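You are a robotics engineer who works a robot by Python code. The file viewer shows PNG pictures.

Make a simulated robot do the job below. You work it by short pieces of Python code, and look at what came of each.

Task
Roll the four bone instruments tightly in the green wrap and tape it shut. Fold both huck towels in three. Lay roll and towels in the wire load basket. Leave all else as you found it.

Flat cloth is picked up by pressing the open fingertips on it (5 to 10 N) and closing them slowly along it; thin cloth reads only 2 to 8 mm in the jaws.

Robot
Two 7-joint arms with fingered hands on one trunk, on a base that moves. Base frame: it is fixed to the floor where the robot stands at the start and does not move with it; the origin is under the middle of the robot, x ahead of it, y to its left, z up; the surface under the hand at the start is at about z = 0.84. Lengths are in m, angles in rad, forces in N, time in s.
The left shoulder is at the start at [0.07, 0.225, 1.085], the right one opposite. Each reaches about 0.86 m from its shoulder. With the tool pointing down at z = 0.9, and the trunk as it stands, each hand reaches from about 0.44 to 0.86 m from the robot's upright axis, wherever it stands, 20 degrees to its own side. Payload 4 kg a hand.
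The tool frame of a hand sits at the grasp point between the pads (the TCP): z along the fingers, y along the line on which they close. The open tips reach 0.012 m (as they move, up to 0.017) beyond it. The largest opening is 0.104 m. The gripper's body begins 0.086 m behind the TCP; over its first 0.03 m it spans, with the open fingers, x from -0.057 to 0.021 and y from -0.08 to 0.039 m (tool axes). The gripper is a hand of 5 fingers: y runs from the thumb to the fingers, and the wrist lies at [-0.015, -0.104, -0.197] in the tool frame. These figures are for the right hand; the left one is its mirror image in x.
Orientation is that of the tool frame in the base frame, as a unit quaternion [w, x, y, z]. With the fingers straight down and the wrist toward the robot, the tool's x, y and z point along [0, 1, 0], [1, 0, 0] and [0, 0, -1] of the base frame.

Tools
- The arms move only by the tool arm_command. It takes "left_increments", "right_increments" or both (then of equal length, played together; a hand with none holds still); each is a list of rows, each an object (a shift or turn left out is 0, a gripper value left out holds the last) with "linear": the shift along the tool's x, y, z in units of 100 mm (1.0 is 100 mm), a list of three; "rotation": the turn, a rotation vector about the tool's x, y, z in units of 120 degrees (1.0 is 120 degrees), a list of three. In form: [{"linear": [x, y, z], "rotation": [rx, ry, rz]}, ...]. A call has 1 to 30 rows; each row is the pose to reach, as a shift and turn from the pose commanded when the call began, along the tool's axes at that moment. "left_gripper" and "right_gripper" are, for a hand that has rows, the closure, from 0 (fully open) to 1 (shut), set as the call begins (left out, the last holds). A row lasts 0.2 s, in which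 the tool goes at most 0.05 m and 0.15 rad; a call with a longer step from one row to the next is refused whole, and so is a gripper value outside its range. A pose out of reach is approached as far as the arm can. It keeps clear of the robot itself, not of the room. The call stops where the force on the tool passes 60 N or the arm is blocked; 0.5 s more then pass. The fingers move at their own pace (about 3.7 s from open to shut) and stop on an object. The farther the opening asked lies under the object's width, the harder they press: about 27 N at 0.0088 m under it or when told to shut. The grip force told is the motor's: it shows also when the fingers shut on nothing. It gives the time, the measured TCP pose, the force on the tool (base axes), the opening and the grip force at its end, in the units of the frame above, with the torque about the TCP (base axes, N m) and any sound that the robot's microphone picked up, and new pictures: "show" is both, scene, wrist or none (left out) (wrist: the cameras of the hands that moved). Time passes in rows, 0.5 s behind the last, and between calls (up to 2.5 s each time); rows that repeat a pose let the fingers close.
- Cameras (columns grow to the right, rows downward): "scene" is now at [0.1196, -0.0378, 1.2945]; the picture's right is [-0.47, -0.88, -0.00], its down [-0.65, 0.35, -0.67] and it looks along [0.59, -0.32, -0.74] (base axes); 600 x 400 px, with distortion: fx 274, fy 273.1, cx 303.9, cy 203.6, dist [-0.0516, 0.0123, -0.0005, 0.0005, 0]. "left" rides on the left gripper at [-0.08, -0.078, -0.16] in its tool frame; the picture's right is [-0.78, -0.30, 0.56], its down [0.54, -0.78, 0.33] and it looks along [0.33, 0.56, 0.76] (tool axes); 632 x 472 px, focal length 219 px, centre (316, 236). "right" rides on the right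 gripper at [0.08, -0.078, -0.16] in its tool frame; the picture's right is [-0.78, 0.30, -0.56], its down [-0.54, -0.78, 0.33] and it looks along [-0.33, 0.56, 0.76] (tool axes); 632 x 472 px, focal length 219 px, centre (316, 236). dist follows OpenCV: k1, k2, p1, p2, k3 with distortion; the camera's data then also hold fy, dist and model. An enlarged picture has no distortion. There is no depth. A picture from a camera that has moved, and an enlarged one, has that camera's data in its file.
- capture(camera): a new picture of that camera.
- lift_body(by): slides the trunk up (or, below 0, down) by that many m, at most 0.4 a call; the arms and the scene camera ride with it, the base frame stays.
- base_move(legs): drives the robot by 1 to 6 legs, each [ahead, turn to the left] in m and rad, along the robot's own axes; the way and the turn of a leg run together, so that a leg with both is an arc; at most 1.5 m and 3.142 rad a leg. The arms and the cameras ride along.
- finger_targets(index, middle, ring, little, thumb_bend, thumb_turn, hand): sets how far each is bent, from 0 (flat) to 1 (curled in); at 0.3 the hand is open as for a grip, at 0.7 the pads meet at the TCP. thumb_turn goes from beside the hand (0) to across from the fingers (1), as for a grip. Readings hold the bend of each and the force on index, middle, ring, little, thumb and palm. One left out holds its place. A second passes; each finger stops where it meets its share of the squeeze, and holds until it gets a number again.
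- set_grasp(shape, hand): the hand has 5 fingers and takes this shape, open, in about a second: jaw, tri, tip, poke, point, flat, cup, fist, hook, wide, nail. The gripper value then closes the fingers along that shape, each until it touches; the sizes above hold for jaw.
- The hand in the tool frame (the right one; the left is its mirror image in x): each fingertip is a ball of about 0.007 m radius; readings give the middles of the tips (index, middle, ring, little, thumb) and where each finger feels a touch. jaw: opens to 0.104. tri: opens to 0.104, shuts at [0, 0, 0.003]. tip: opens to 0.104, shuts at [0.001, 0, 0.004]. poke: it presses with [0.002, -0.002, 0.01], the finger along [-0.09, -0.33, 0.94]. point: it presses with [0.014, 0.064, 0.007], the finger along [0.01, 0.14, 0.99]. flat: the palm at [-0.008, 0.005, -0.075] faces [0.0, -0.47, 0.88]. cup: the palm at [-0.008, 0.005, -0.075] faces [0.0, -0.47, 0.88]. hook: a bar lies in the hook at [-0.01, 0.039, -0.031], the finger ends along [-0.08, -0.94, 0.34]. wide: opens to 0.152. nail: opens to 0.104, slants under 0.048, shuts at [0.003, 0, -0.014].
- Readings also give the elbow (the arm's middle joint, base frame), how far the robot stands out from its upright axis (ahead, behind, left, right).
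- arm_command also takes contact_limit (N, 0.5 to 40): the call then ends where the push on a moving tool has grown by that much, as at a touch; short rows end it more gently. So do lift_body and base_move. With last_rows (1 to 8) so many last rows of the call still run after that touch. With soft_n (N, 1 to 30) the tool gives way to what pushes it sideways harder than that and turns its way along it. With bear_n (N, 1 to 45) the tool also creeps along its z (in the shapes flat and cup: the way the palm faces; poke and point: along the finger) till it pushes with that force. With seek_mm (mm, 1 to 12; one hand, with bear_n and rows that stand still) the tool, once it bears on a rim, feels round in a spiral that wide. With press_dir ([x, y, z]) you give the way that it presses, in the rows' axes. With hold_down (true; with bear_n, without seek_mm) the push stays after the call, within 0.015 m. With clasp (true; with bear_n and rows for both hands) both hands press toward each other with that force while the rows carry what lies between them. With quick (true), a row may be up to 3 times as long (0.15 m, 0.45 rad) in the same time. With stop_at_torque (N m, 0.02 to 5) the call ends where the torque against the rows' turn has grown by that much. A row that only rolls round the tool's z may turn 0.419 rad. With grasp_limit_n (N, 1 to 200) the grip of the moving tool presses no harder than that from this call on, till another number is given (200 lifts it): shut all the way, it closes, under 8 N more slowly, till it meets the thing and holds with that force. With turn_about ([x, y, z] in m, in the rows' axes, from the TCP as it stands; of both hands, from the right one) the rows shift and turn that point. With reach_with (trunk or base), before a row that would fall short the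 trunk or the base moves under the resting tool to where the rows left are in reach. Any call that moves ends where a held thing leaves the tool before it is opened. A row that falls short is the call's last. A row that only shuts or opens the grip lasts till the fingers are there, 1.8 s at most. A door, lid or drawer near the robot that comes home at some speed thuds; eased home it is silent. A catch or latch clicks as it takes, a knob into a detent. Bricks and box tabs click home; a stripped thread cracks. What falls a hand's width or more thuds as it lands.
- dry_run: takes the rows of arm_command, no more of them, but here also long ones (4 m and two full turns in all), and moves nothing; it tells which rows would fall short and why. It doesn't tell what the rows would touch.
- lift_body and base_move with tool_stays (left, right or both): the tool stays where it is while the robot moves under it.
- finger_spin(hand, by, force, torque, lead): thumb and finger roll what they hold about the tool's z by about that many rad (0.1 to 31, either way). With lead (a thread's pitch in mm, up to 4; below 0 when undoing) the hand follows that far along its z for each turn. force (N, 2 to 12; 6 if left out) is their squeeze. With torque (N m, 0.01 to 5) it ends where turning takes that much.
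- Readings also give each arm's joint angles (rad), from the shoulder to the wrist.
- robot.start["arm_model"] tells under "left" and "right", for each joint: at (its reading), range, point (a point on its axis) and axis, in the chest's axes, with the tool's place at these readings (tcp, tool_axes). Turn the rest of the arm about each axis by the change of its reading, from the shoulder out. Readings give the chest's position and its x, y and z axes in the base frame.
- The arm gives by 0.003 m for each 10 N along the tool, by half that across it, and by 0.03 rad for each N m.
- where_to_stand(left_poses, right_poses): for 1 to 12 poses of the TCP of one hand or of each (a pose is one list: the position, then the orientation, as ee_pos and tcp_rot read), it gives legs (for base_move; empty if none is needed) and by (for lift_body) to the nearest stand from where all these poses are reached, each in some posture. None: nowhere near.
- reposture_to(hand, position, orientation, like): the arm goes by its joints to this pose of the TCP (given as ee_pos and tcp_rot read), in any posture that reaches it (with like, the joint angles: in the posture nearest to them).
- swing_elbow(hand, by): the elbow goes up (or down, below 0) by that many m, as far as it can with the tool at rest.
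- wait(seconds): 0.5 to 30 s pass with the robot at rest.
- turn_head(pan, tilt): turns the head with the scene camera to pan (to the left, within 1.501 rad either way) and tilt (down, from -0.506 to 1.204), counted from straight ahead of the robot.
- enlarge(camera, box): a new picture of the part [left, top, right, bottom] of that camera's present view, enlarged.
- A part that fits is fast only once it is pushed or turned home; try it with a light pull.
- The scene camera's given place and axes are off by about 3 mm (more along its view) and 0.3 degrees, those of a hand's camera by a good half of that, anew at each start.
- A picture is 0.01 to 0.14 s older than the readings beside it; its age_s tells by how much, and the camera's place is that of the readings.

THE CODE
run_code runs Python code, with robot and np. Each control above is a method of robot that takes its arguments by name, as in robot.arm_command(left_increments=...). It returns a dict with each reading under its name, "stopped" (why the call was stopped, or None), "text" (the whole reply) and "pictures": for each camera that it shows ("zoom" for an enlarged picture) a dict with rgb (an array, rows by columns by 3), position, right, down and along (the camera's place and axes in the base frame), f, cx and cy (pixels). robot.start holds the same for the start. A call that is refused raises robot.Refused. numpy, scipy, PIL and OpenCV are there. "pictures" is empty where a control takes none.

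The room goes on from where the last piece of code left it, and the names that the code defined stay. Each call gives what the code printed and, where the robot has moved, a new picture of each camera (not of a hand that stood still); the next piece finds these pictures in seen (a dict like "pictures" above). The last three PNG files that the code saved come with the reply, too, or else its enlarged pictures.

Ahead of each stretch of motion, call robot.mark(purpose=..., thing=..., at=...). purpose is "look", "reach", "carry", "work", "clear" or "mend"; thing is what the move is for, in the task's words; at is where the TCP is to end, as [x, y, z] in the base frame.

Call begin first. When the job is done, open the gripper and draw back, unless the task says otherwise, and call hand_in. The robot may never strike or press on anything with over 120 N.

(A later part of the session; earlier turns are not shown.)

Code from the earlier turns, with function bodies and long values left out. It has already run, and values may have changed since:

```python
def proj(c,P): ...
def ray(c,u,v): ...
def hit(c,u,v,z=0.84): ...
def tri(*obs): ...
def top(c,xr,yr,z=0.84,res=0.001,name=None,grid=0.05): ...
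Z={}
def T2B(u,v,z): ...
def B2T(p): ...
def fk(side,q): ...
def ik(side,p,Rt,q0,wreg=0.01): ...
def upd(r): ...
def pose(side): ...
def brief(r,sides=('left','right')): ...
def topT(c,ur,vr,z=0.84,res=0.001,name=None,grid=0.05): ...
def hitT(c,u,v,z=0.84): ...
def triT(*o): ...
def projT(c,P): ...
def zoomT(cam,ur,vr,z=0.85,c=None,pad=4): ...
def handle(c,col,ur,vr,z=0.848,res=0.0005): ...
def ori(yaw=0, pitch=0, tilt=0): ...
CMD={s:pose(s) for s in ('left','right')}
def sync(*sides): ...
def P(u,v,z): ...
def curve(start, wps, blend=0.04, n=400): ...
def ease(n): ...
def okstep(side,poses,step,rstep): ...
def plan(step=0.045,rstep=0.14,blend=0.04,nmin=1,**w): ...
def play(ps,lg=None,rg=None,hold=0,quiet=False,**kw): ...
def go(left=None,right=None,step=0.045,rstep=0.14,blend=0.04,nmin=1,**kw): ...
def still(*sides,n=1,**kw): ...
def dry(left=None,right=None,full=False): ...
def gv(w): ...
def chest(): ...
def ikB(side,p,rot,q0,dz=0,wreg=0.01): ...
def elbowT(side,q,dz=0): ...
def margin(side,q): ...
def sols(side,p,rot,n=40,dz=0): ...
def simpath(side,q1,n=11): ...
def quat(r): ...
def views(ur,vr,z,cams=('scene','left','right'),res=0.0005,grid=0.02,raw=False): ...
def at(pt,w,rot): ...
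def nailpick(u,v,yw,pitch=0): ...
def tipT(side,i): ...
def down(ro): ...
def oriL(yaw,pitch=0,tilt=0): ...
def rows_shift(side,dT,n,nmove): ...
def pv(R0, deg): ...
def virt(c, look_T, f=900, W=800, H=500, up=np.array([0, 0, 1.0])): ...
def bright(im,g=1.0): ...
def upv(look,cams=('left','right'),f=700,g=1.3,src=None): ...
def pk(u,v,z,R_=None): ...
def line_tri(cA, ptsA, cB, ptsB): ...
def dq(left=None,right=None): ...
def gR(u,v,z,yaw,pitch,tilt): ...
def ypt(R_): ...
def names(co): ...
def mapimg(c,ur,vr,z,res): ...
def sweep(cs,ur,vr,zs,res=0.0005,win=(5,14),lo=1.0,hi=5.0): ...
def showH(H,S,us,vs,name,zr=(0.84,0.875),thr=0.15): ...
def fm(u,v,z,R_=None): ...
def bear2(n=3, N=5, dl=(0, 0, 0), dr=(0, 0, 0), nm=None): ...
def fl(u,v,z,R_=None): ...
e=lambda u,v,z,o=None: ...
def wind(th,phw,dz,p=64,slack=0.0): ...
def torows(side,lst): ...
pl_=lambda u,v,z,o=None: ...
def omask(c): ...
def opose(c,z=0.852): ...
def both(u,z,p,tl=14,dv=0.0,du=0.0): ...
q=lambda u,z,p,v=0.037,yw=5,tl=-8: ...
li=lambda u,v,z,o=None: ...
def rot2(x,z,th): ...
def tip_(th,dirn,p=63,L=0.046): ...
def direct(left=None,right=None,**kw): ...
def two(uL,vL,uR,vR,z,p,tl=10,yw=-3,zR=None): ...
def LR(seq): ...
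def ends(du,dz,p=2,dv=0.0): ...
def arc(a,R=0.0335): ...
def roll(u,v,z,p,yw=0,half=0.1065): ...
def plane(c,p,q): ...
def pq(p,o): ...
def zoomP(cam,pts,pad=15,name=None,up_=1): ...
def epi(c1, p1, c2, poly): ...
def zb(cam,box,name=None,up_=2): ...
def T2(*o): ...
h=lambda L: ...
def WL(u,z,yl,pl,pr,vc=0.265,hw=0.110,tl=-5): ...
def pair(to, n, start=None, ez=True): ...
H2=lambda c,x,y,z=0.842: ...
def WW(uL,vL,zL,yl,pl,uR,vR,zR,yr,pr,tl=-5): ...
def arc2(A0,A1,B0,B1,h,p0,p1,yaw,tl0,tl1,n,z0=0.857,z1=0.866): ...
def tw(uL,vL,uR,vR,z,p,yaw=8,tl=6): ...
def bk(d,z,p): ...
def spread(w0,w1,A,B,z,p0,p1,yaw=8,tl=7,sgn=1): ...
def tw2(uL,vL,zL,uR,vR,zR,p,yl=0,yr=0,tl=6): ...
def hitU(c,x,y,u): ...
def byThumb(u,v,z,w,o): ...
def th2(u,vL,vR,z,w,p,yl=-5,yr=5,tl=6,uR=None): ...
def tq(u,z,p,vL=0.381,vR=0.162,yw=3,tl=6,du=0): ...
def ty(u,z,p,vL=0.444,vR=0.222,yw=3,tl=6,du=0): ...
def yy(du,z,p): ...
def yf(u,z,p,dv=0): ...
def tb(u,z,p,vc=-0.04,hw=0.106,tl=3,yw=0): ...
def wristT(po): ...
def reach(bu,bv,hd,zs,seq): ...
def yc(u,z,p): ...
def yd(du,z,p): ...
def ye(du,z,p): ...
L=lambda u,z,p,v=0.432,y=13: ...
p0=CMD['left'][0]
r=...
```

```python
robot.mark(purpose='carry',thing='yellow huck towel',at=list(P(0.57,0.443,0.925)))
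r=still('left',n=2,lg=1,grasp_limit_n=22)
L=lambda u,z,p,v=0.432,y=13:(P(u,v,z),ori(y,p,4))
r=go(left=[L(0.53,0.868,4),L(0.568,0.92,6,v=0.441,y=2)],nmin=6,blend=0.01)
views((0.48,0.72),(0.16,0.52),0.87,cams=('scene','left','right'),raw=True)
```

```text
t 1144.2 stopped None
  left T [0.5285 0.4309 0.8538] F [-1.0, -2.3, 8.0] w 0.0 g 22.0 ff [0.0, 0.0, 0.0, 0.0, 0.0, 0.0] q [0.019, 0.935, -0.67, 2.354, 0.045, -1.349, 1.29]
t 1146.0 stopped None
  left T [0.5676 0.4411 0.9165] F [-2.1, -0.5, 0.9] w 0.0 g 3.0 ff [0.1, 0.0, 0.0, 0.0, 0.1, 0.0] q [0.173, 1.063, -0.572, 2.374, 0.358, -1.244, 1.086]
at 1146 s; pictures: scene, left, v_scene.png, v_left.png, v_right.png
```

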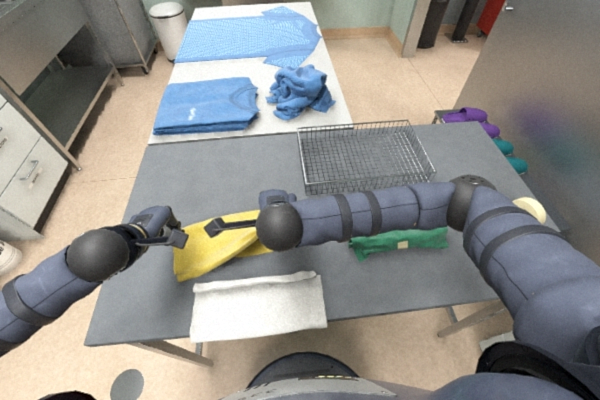

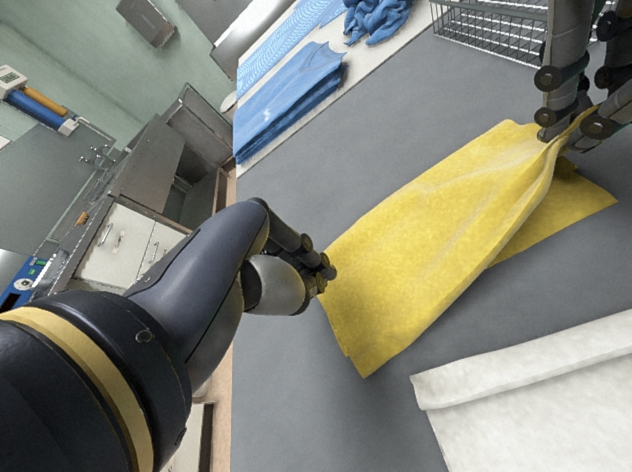

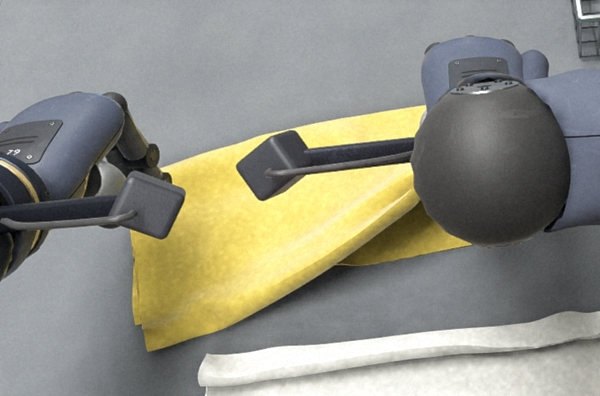

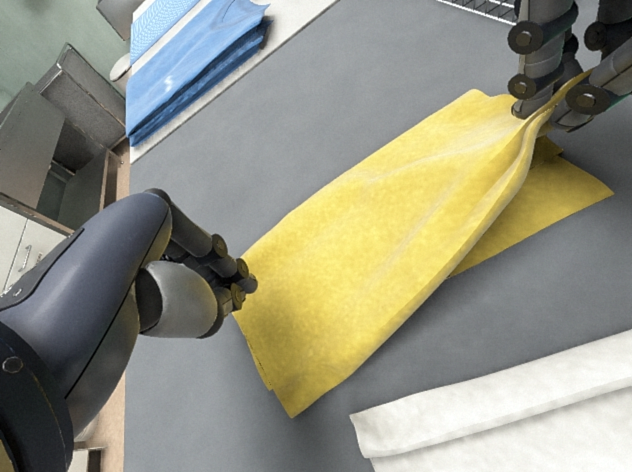

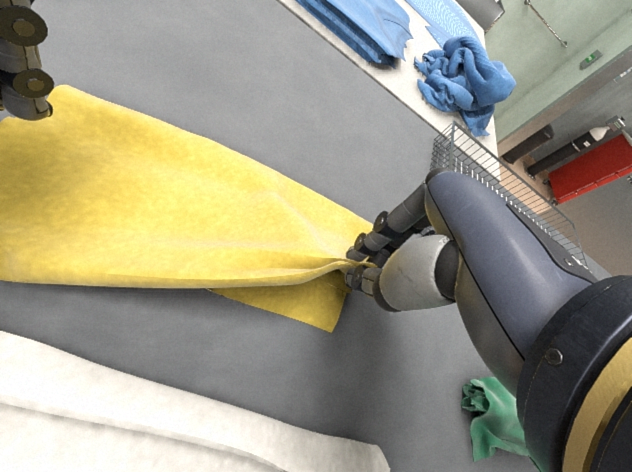

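```python
robot.mark(purpose='mend',thing='yellow huck towel, thumb under the raised fold',at=list(P(0.52,0.425,0.895)))
lp=(P(0.522,0.428,0.897),ori(10,15,6)); rp=(P(0.582,0.248,0.962),ori(0,6,-6))
print(dq(left=[lp],right=[rp]))
r=go(left=[lp],right=[rp],lg=gv(0.03),nmin=7)
views((0.46,0.70),(0.18,0.54),0.843,cams=('scene',),res=0.0004)
zb('left',[290,120,600,352],name='z1.png'); zb('right',[0,150,340,405],name='z2.png')
```

```text
every row is in reach
t 1147.9 stopped None
  left T [0.5224 0.4277 0.897 ] F [-0.6, 2.1, 2.1] w 0.0312 g 0.0 ff [0.0, 0.1, 0.0, 0.0, 0.0, 0.1] q [-0.11, 1.009, -0.63, 2.491, -0.182, -1.267, 1.36]
  right T [0.5818 0.2481 0.9616] F [-2.7, -1.8, -1.0] w 0.0 g 22.2 ff [0.1, 0.0, 0.0, 0.0, 0.0, 0.0] q [1.117, 0.26, -1.485, 2.068, 0.394, -1.74, 1.639]
at 1148 s; pictures: scene, right, left, v_scene.png, z1.png, z2.png
```

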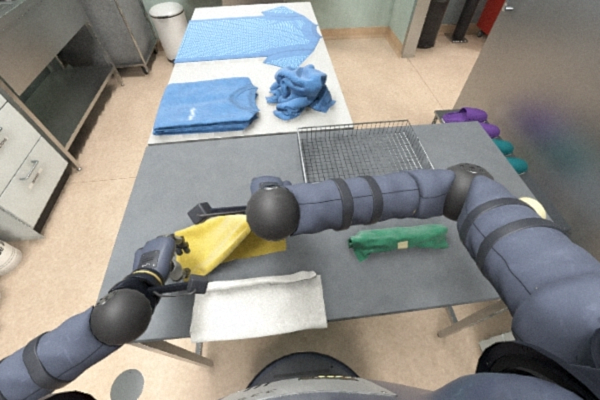

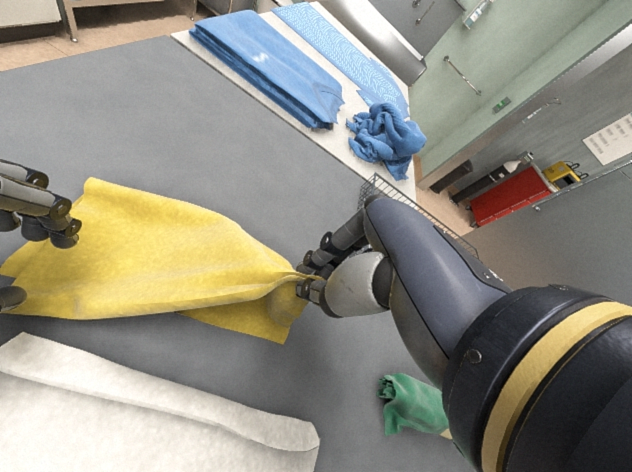

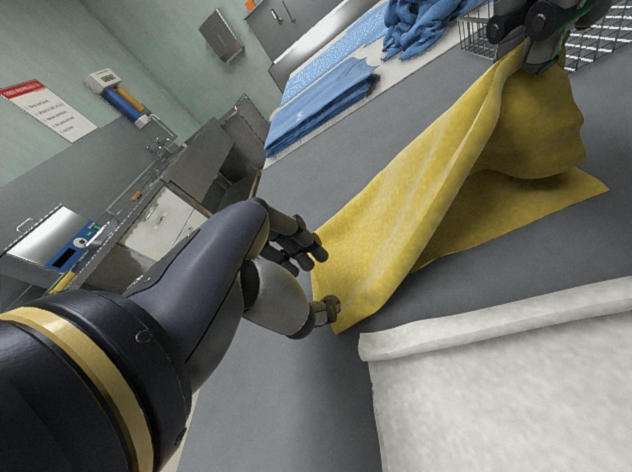

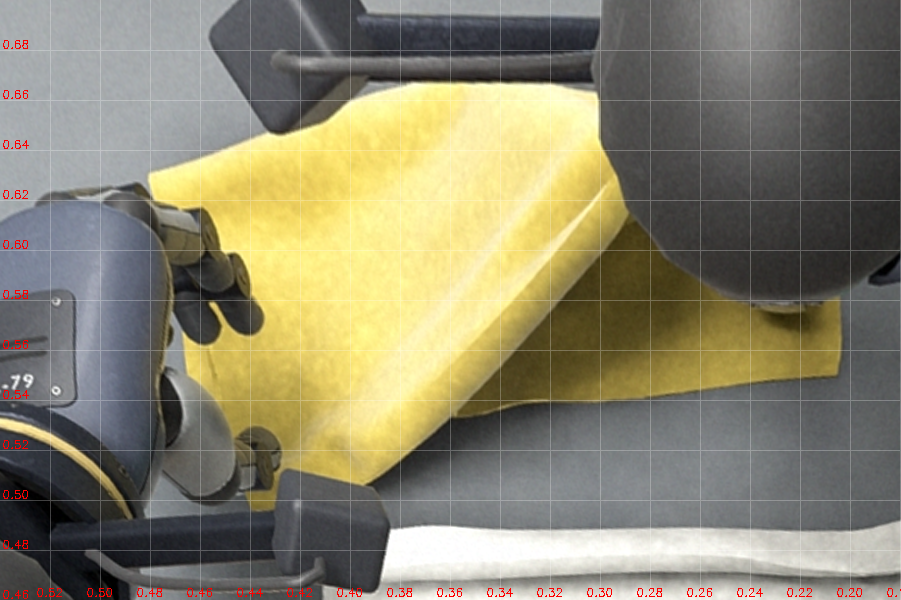

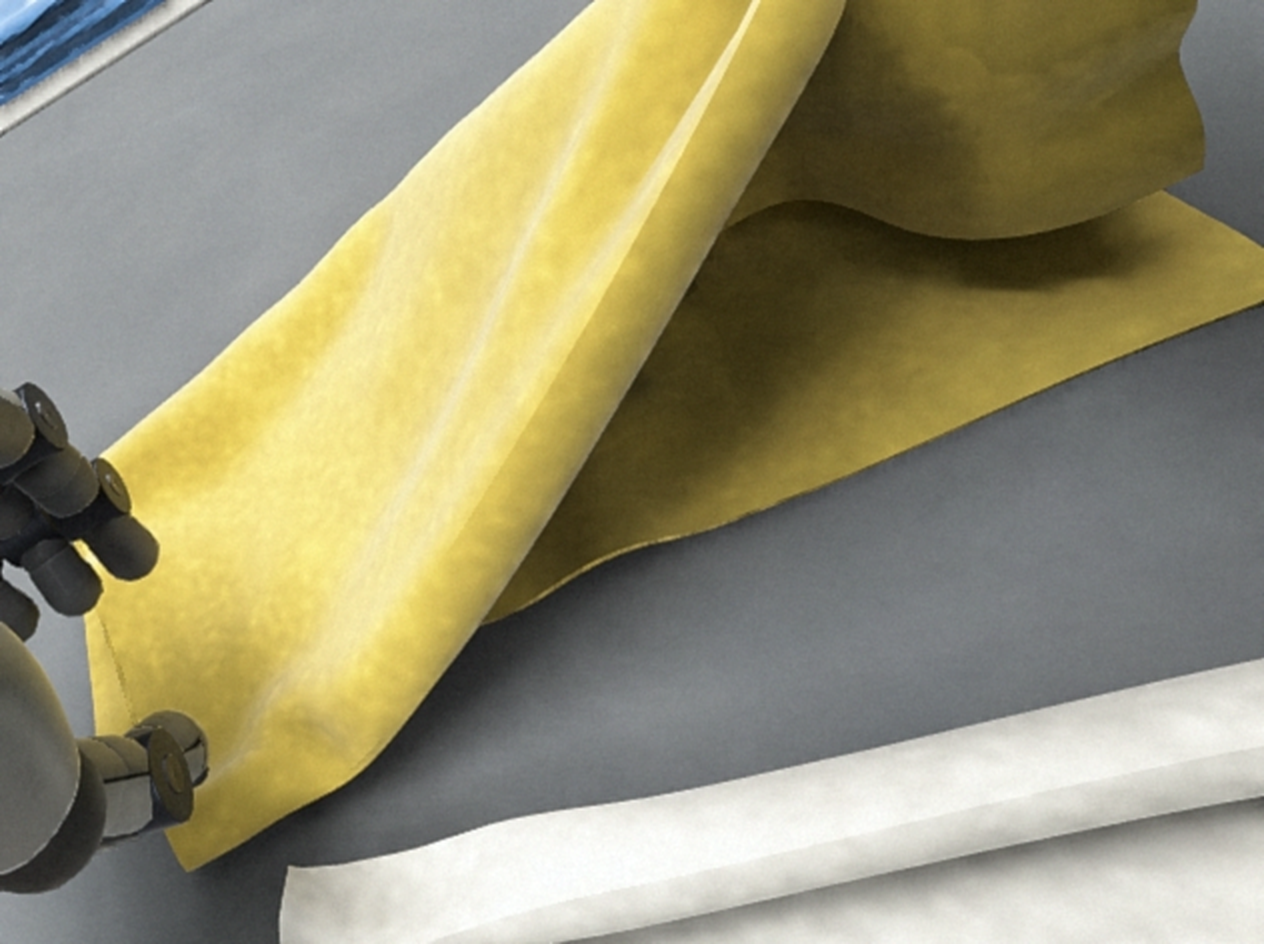

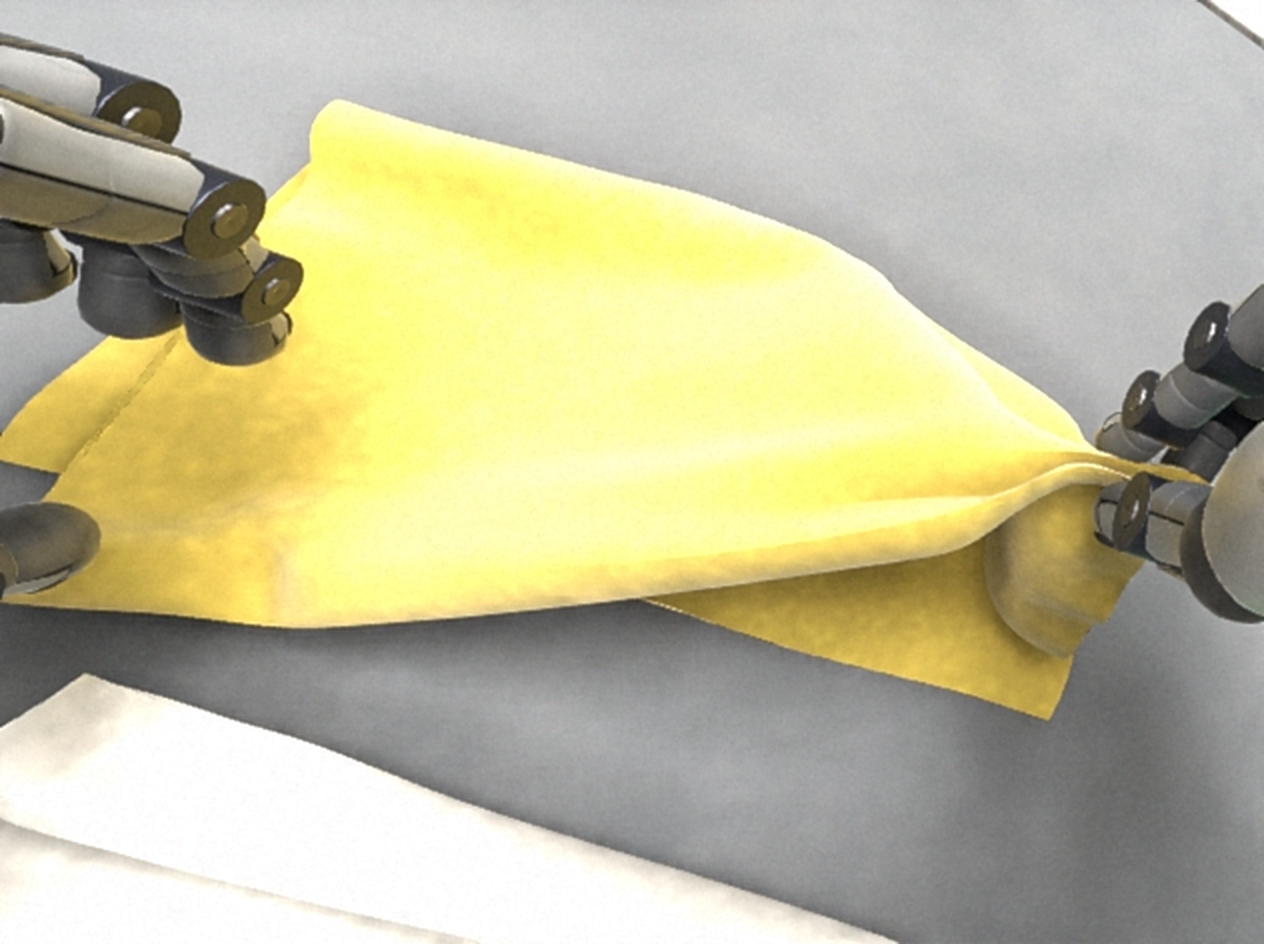

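```python
print('kink',T2(('left',360,770),('right',300,627)))
print('corner',H2('left',187,870,0.843),'kink',H2('left',360,770,0.845))
print('A corner',H2('right',0,455,0.842),'A/B side cross',H2('right',62,472,0.842),'A edge',H2('left',480,625,0.842),H2('right',645,600,0.842))
print('white corner',T2(('left',288,866),('right',88,675)))
print('outer fold left',T2(('left',105,455),('right',335,100)))
views((0.46,0.70),(0.28,0.52),0.843,cams=('left','right'),res=0.0003,grid=0.01)
```

```text
kink (array([0.5077, 0.3989, 0.8384]), array([0.0009, 0.0009]))
corner [0.4931 0.4443 0.843 ] kink [0.5049 0.398  0.845 ]
A corner [0.5184 0.4666 0.842 ] A/B side cross [0.5195 0.456  0.842 ] A edge [0.5324 0.3636 0.842 ] [0.54   0.3362 0.842 ]
white corner (array([0.4871, 0.4179, 0.848 ]), array([0.0006, 0.0006]))
outer fold left (array([0.6128, 0.4582, 0.8746]), array([0.011, 0.011]))
at 1148 s; pictures: v_left.png, v_right.png
```

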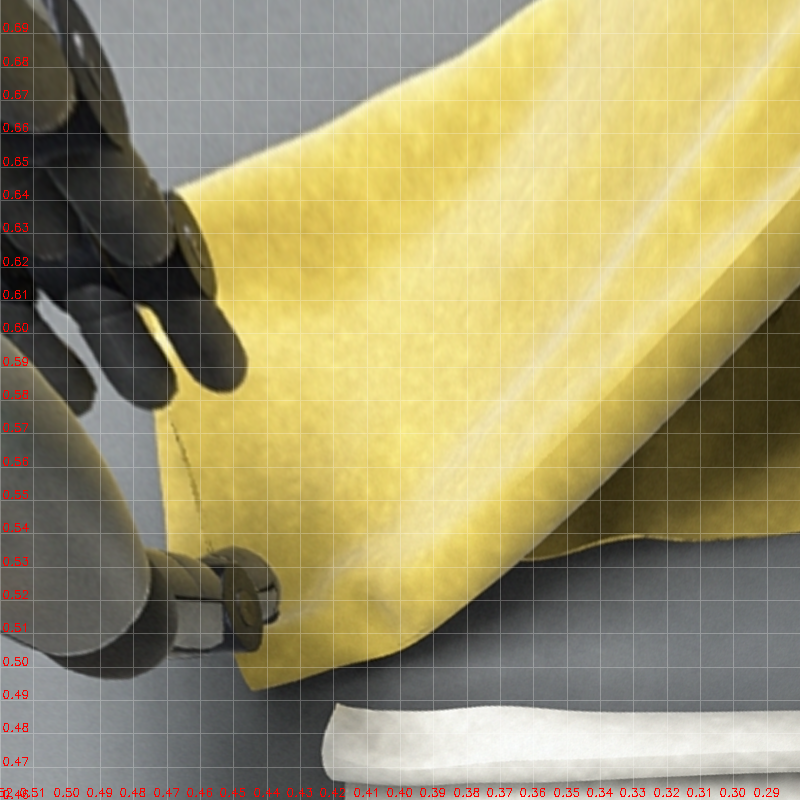

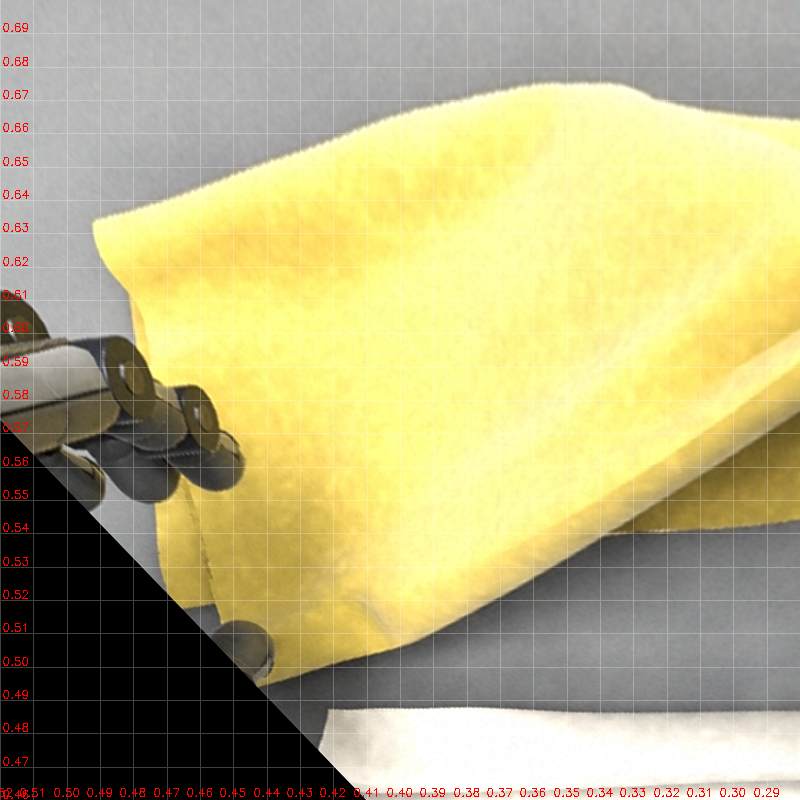

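```python
cl=B2T(Z['left']['position']); cr=B2T(Z['right']['position']); print(cl,cr)
Lp=np.array([(0.506,0.398),(0.518,0.38),(0.532,0.362),(0.55,0.342),(0.57,0.322),(0.612,0.28)])
Rp_=np.array([(0.507,0.396),(0.516,0.38),(0.527,0.36),(0.54,0.338),(0.56,0.302),(0.572,0.28)])
for (u_,v_) in Lp:
    best=None
    for z_ in np.arange(0.835,0.96,0.001):
        q=cl+(np.array([u_,v_,0.843])-cl)*(cl[2]-z_)/(cl[2]-0.843)
        g=cr+(q-cr)*(cr[2]-0.843)/(cr[2]-z_)
        e=abs(np.interp(g[1],Rp_[::-1,1],Rp_[::-1,0])-g[0])
        if best is None or e<best[0]: best=(e,q)
    print(np.round(best[1],4),round(best[0],4))
```

```text
[0.417  0.3449 1.0381] [0.4878 0.3124 1.1201]
[0.5074 0.3988 0.84  ] 0.0002
[0.5154 0.3791 0.848 ] 0.0001
[0.5232 0.3607 0.858 ] 0.0001
[0.5302 0.3424 0.872 ] 0.0001
[0.5355 0.3272 0.887 ] 0.0
[0.543  0.3029 0.912 ] 0.0002
at 1148 s; pictures: none, as the robot has not moved
```

```python
wv=0.052; oo=ori(8,34,6)
pts=[(0.503,0.36,0.876),(0.512,0.344,0.857),(0.542,0.347,0.856),(0.541,0.385,0.860),(0.533,0.410,0.865)]
seq=[byThumb(*p,wv,oo) for p in pts]
print(dq(left=seq)); print([np.round(B2T(s[0]),3) for s in seq])
```

```text
every row is in reach
[array([0.529, 0.364, 0.897]), array([0.538, 0.348, 0.878]), array([0.568, 0.351, 0.877]), array([0.567, 0.389, 0.881]), array([0.559, 0.414, 0.886])]
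at 1148 s; pictures: scene
```

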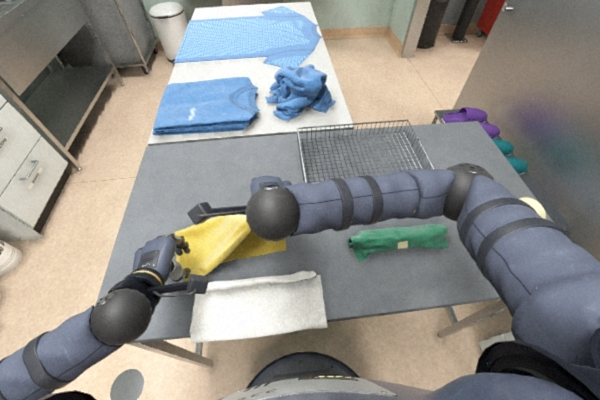

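```python
robot.mark(purpose='mend',thing='yellow huck towel, thumb under the raised fold',at=list(seq[2][0]))
r=go(left=seq[:3],lg=gv(wv),nmin=11,blend=0.008)
print([np.round(tipT('left',i),4) for i in (0,1,4)])
zb('left',[230,150,450,360],name='z1.png'); zb('right',[0,150,340,405],name='z2.png')
```

```text
t 1150.7 stopped None
  left T [0.5682 0.3512 0.877 ] F [-4.2, -0.6, 1.3] w 0.0512 g 0.1 ff [0.1, 0.1, 0.1, 0.0, 0.0, 0.1] q [-0.082, 0.66, -0.826, 2.244, -0.784, -1.127, 1.381]
[array([0.5982, 0.3486, 0.8925]), array([0.5965, 0.3656, 0.8914]), array([0.5411, 0.3472, 0.8559])]
at 1151 s; pictures: scene, left, z1.png, z2.png
```

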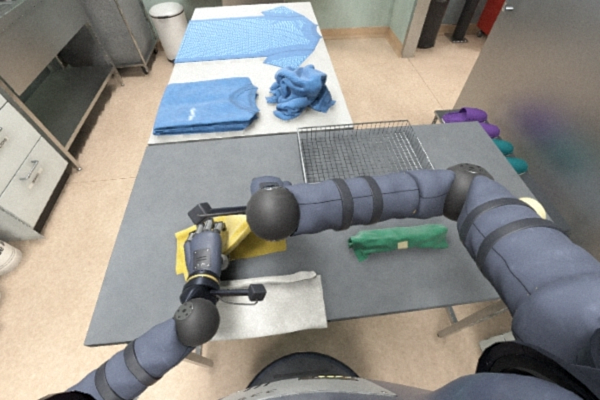

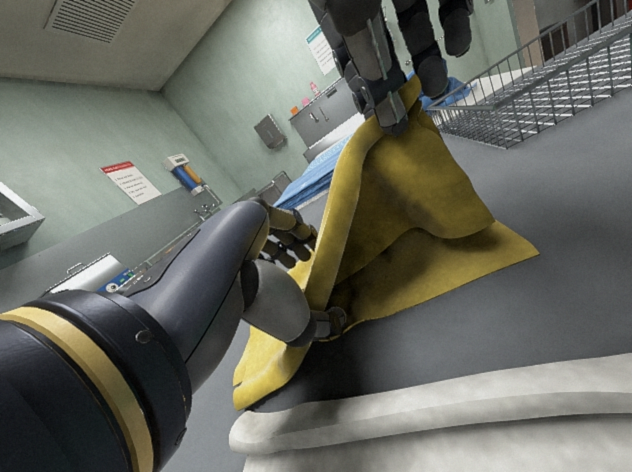

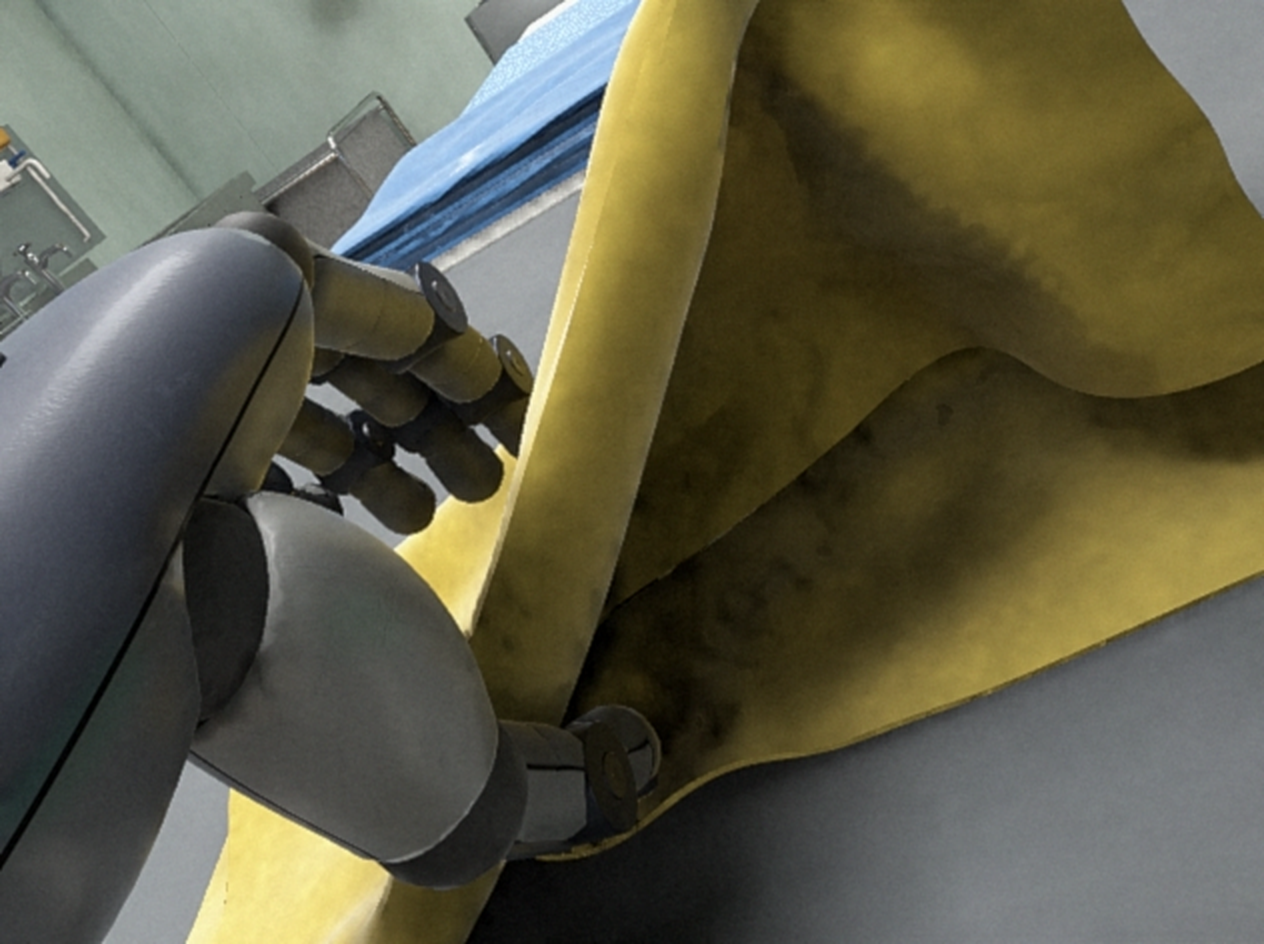

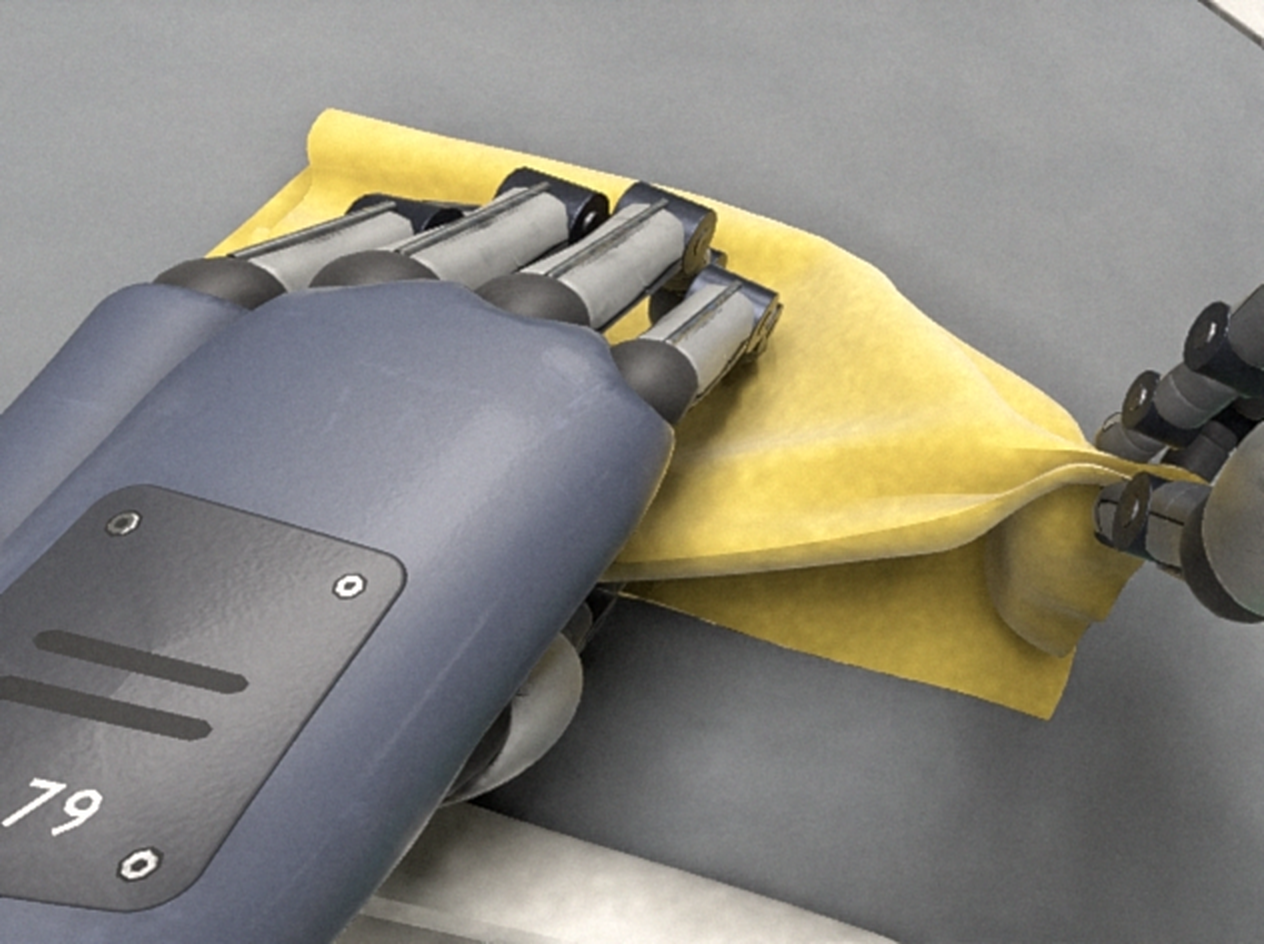

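```python
pts=[(0.549,0.355,0.857),(0.548,0.385,0.861),(0.542,0.412,0.866)]
seq=[byThumb(*p,wv,oo) for p in pts]
robot.mark(purpose='mend',thing='yellow huck towel, thumb along the fold',at=list(seq[-1][0]))
r=go(left=seq,nmin=8,blend=0.01)
print([np.round(tipT('left',i),4) for i in (0,1,4)])
zb('left',[230,150,450,360],name='z1.png'); zb('right',[0,150,340,405],name='z2.png'); zoomP('scene',[(0.48,0.5,0.85),(0.66,0.3,0.86),(0.48,0.3,0.85)],pad=10,up_=2)
```

```text
t 1152.7 stopped None
  left T [0.5676 0.4159 0.8877] F [-1.8, -1.3, 1.8] w 0.0512 g 0.0 ff [0.0, 0.0, 0.1, 0.0, 0.0, 0.0] q [-0.161, 0.885, -0.705, 2.3, -0.719, -1.042, 1.52]
[array([0.5974, 0.4134, 0.9035]), array([0.5958, 0.4303, 0.9023]), array([0.5407, 0.4119, 0.8664])]
at 1153 s; pictures: scene, left, z1.png, z2.png, v_scene.png
```

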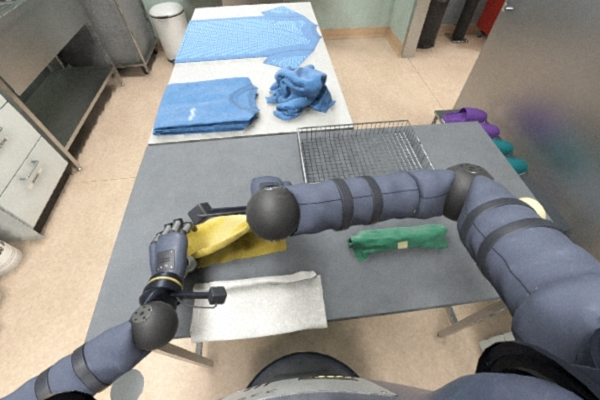

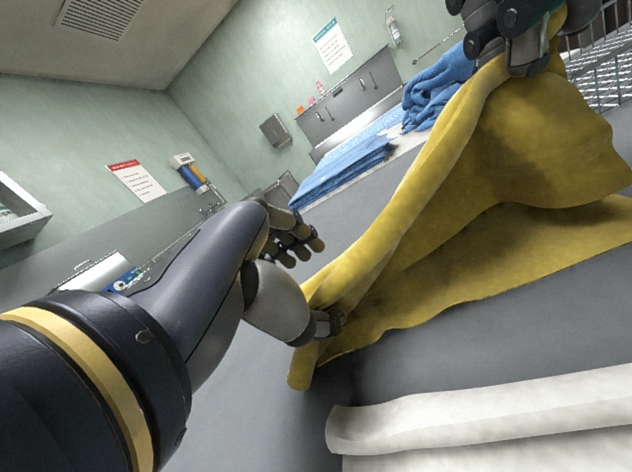

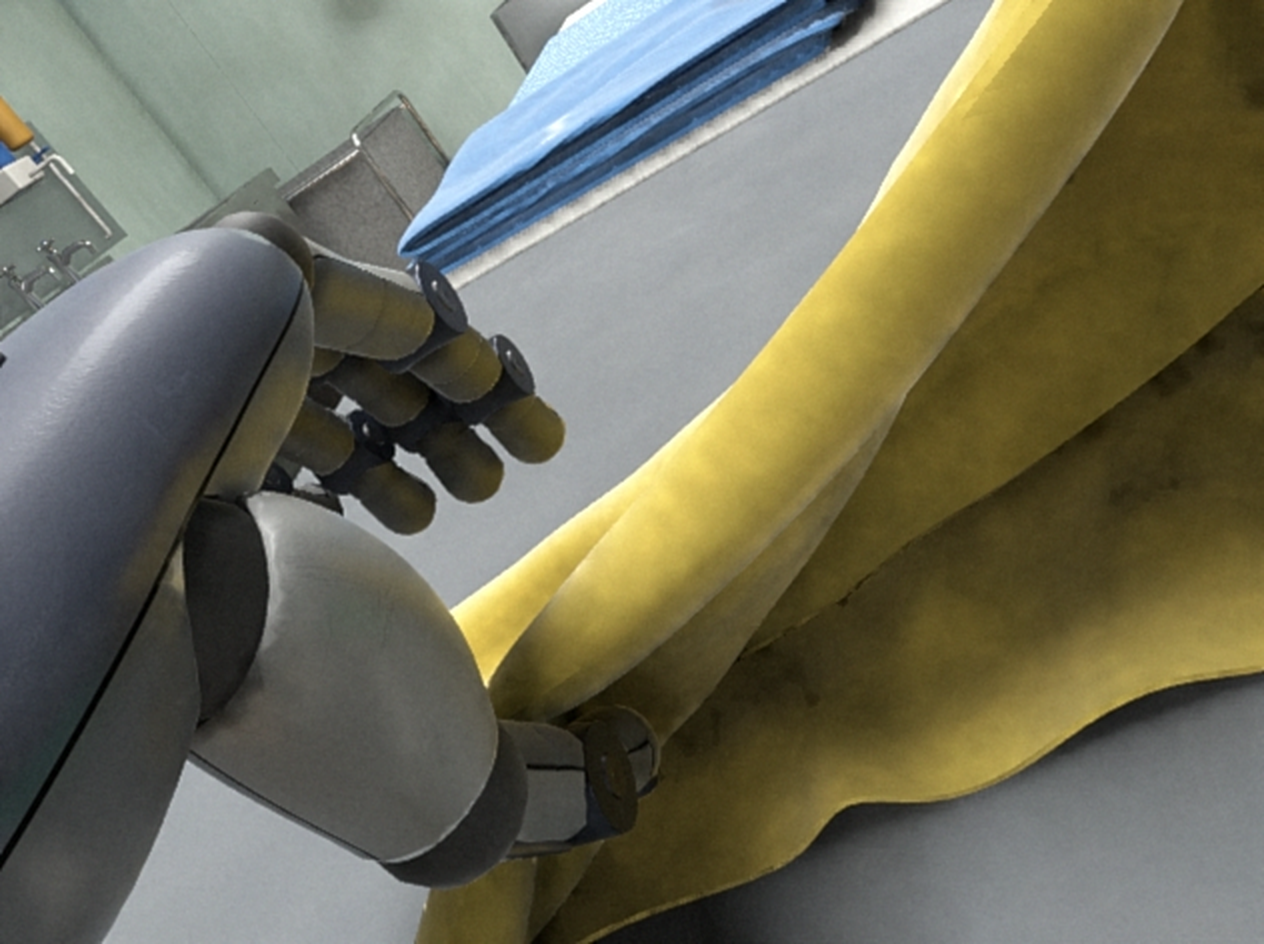

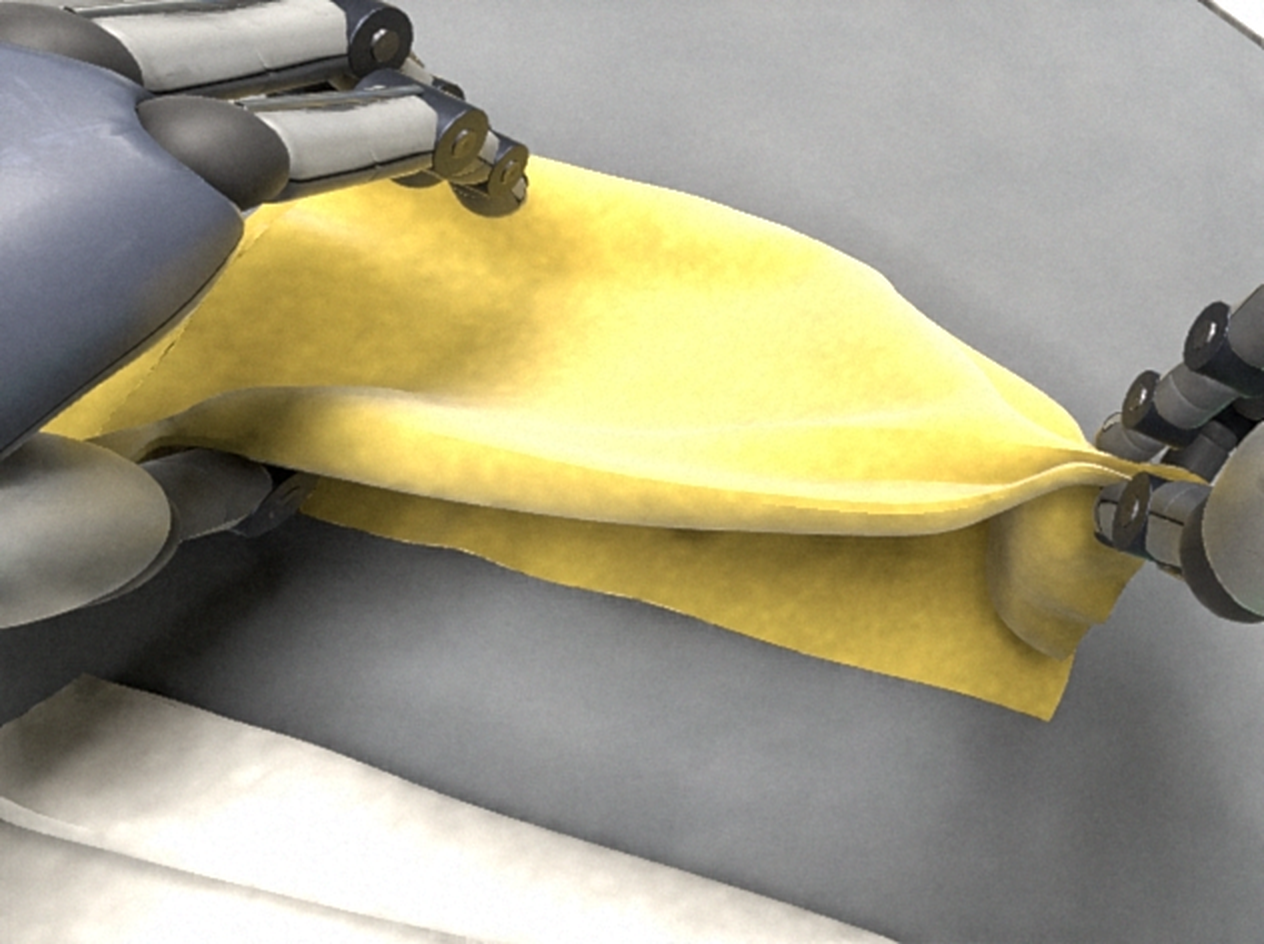

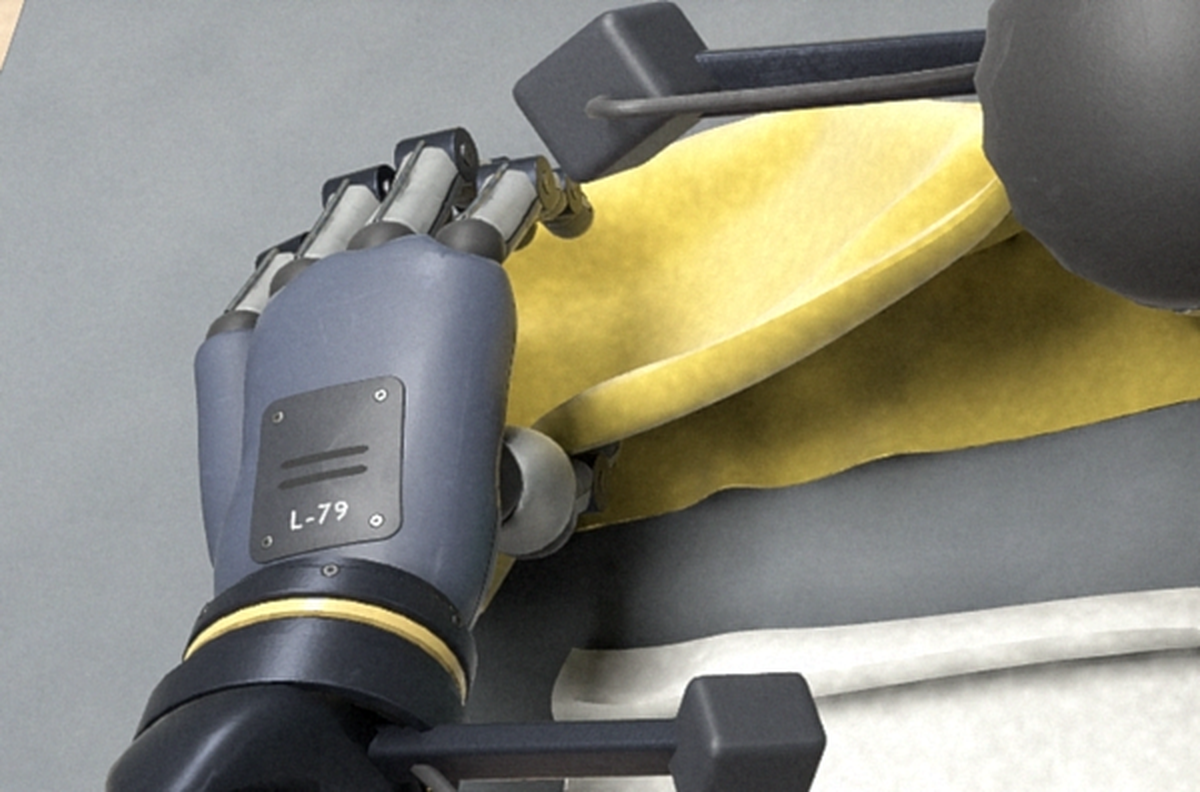

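```python
rows=[byThumb(0.543,0.413,0.865,max(0,0.051*(1-k/8.5)),ori(8,34-6*min(1,k/6),6)) for k in range(1,12)]
robot.mark(purpose='mend',thing='yellow huck towel, left grip on the fold alone',at=list(rows[-1][0]))
r=play({'left':rows},lg=1,grasp_limit_n=22)
print([np.round(tipT('left',i),4) for i in (0,1,4)])
zb('left',[230,170,450,380],name='z1.png'); zb('right',[0,150,340,405],name='z2.png')
```

```text
t 1155.5 stopped None
  left T [0.5484 0.4139 0.8714] F [-1.8, -3.5, 2.0] w 0.0 g 22.0 ff [0.0, 0.1, 0.1, 0.0, 0.1, 0.0] q [-0.173, 0.899, -0.712, 2.327, -0.609, -1.077, 1.473]
[array([0.5524, 0.4071, 0.8698]), array([0.5488, 0.424 , 0.8669]), array([0.5419, 0.4113, 0.8624])]
at 1156 s; pictures: scene, left, z1.png, z2.png
```

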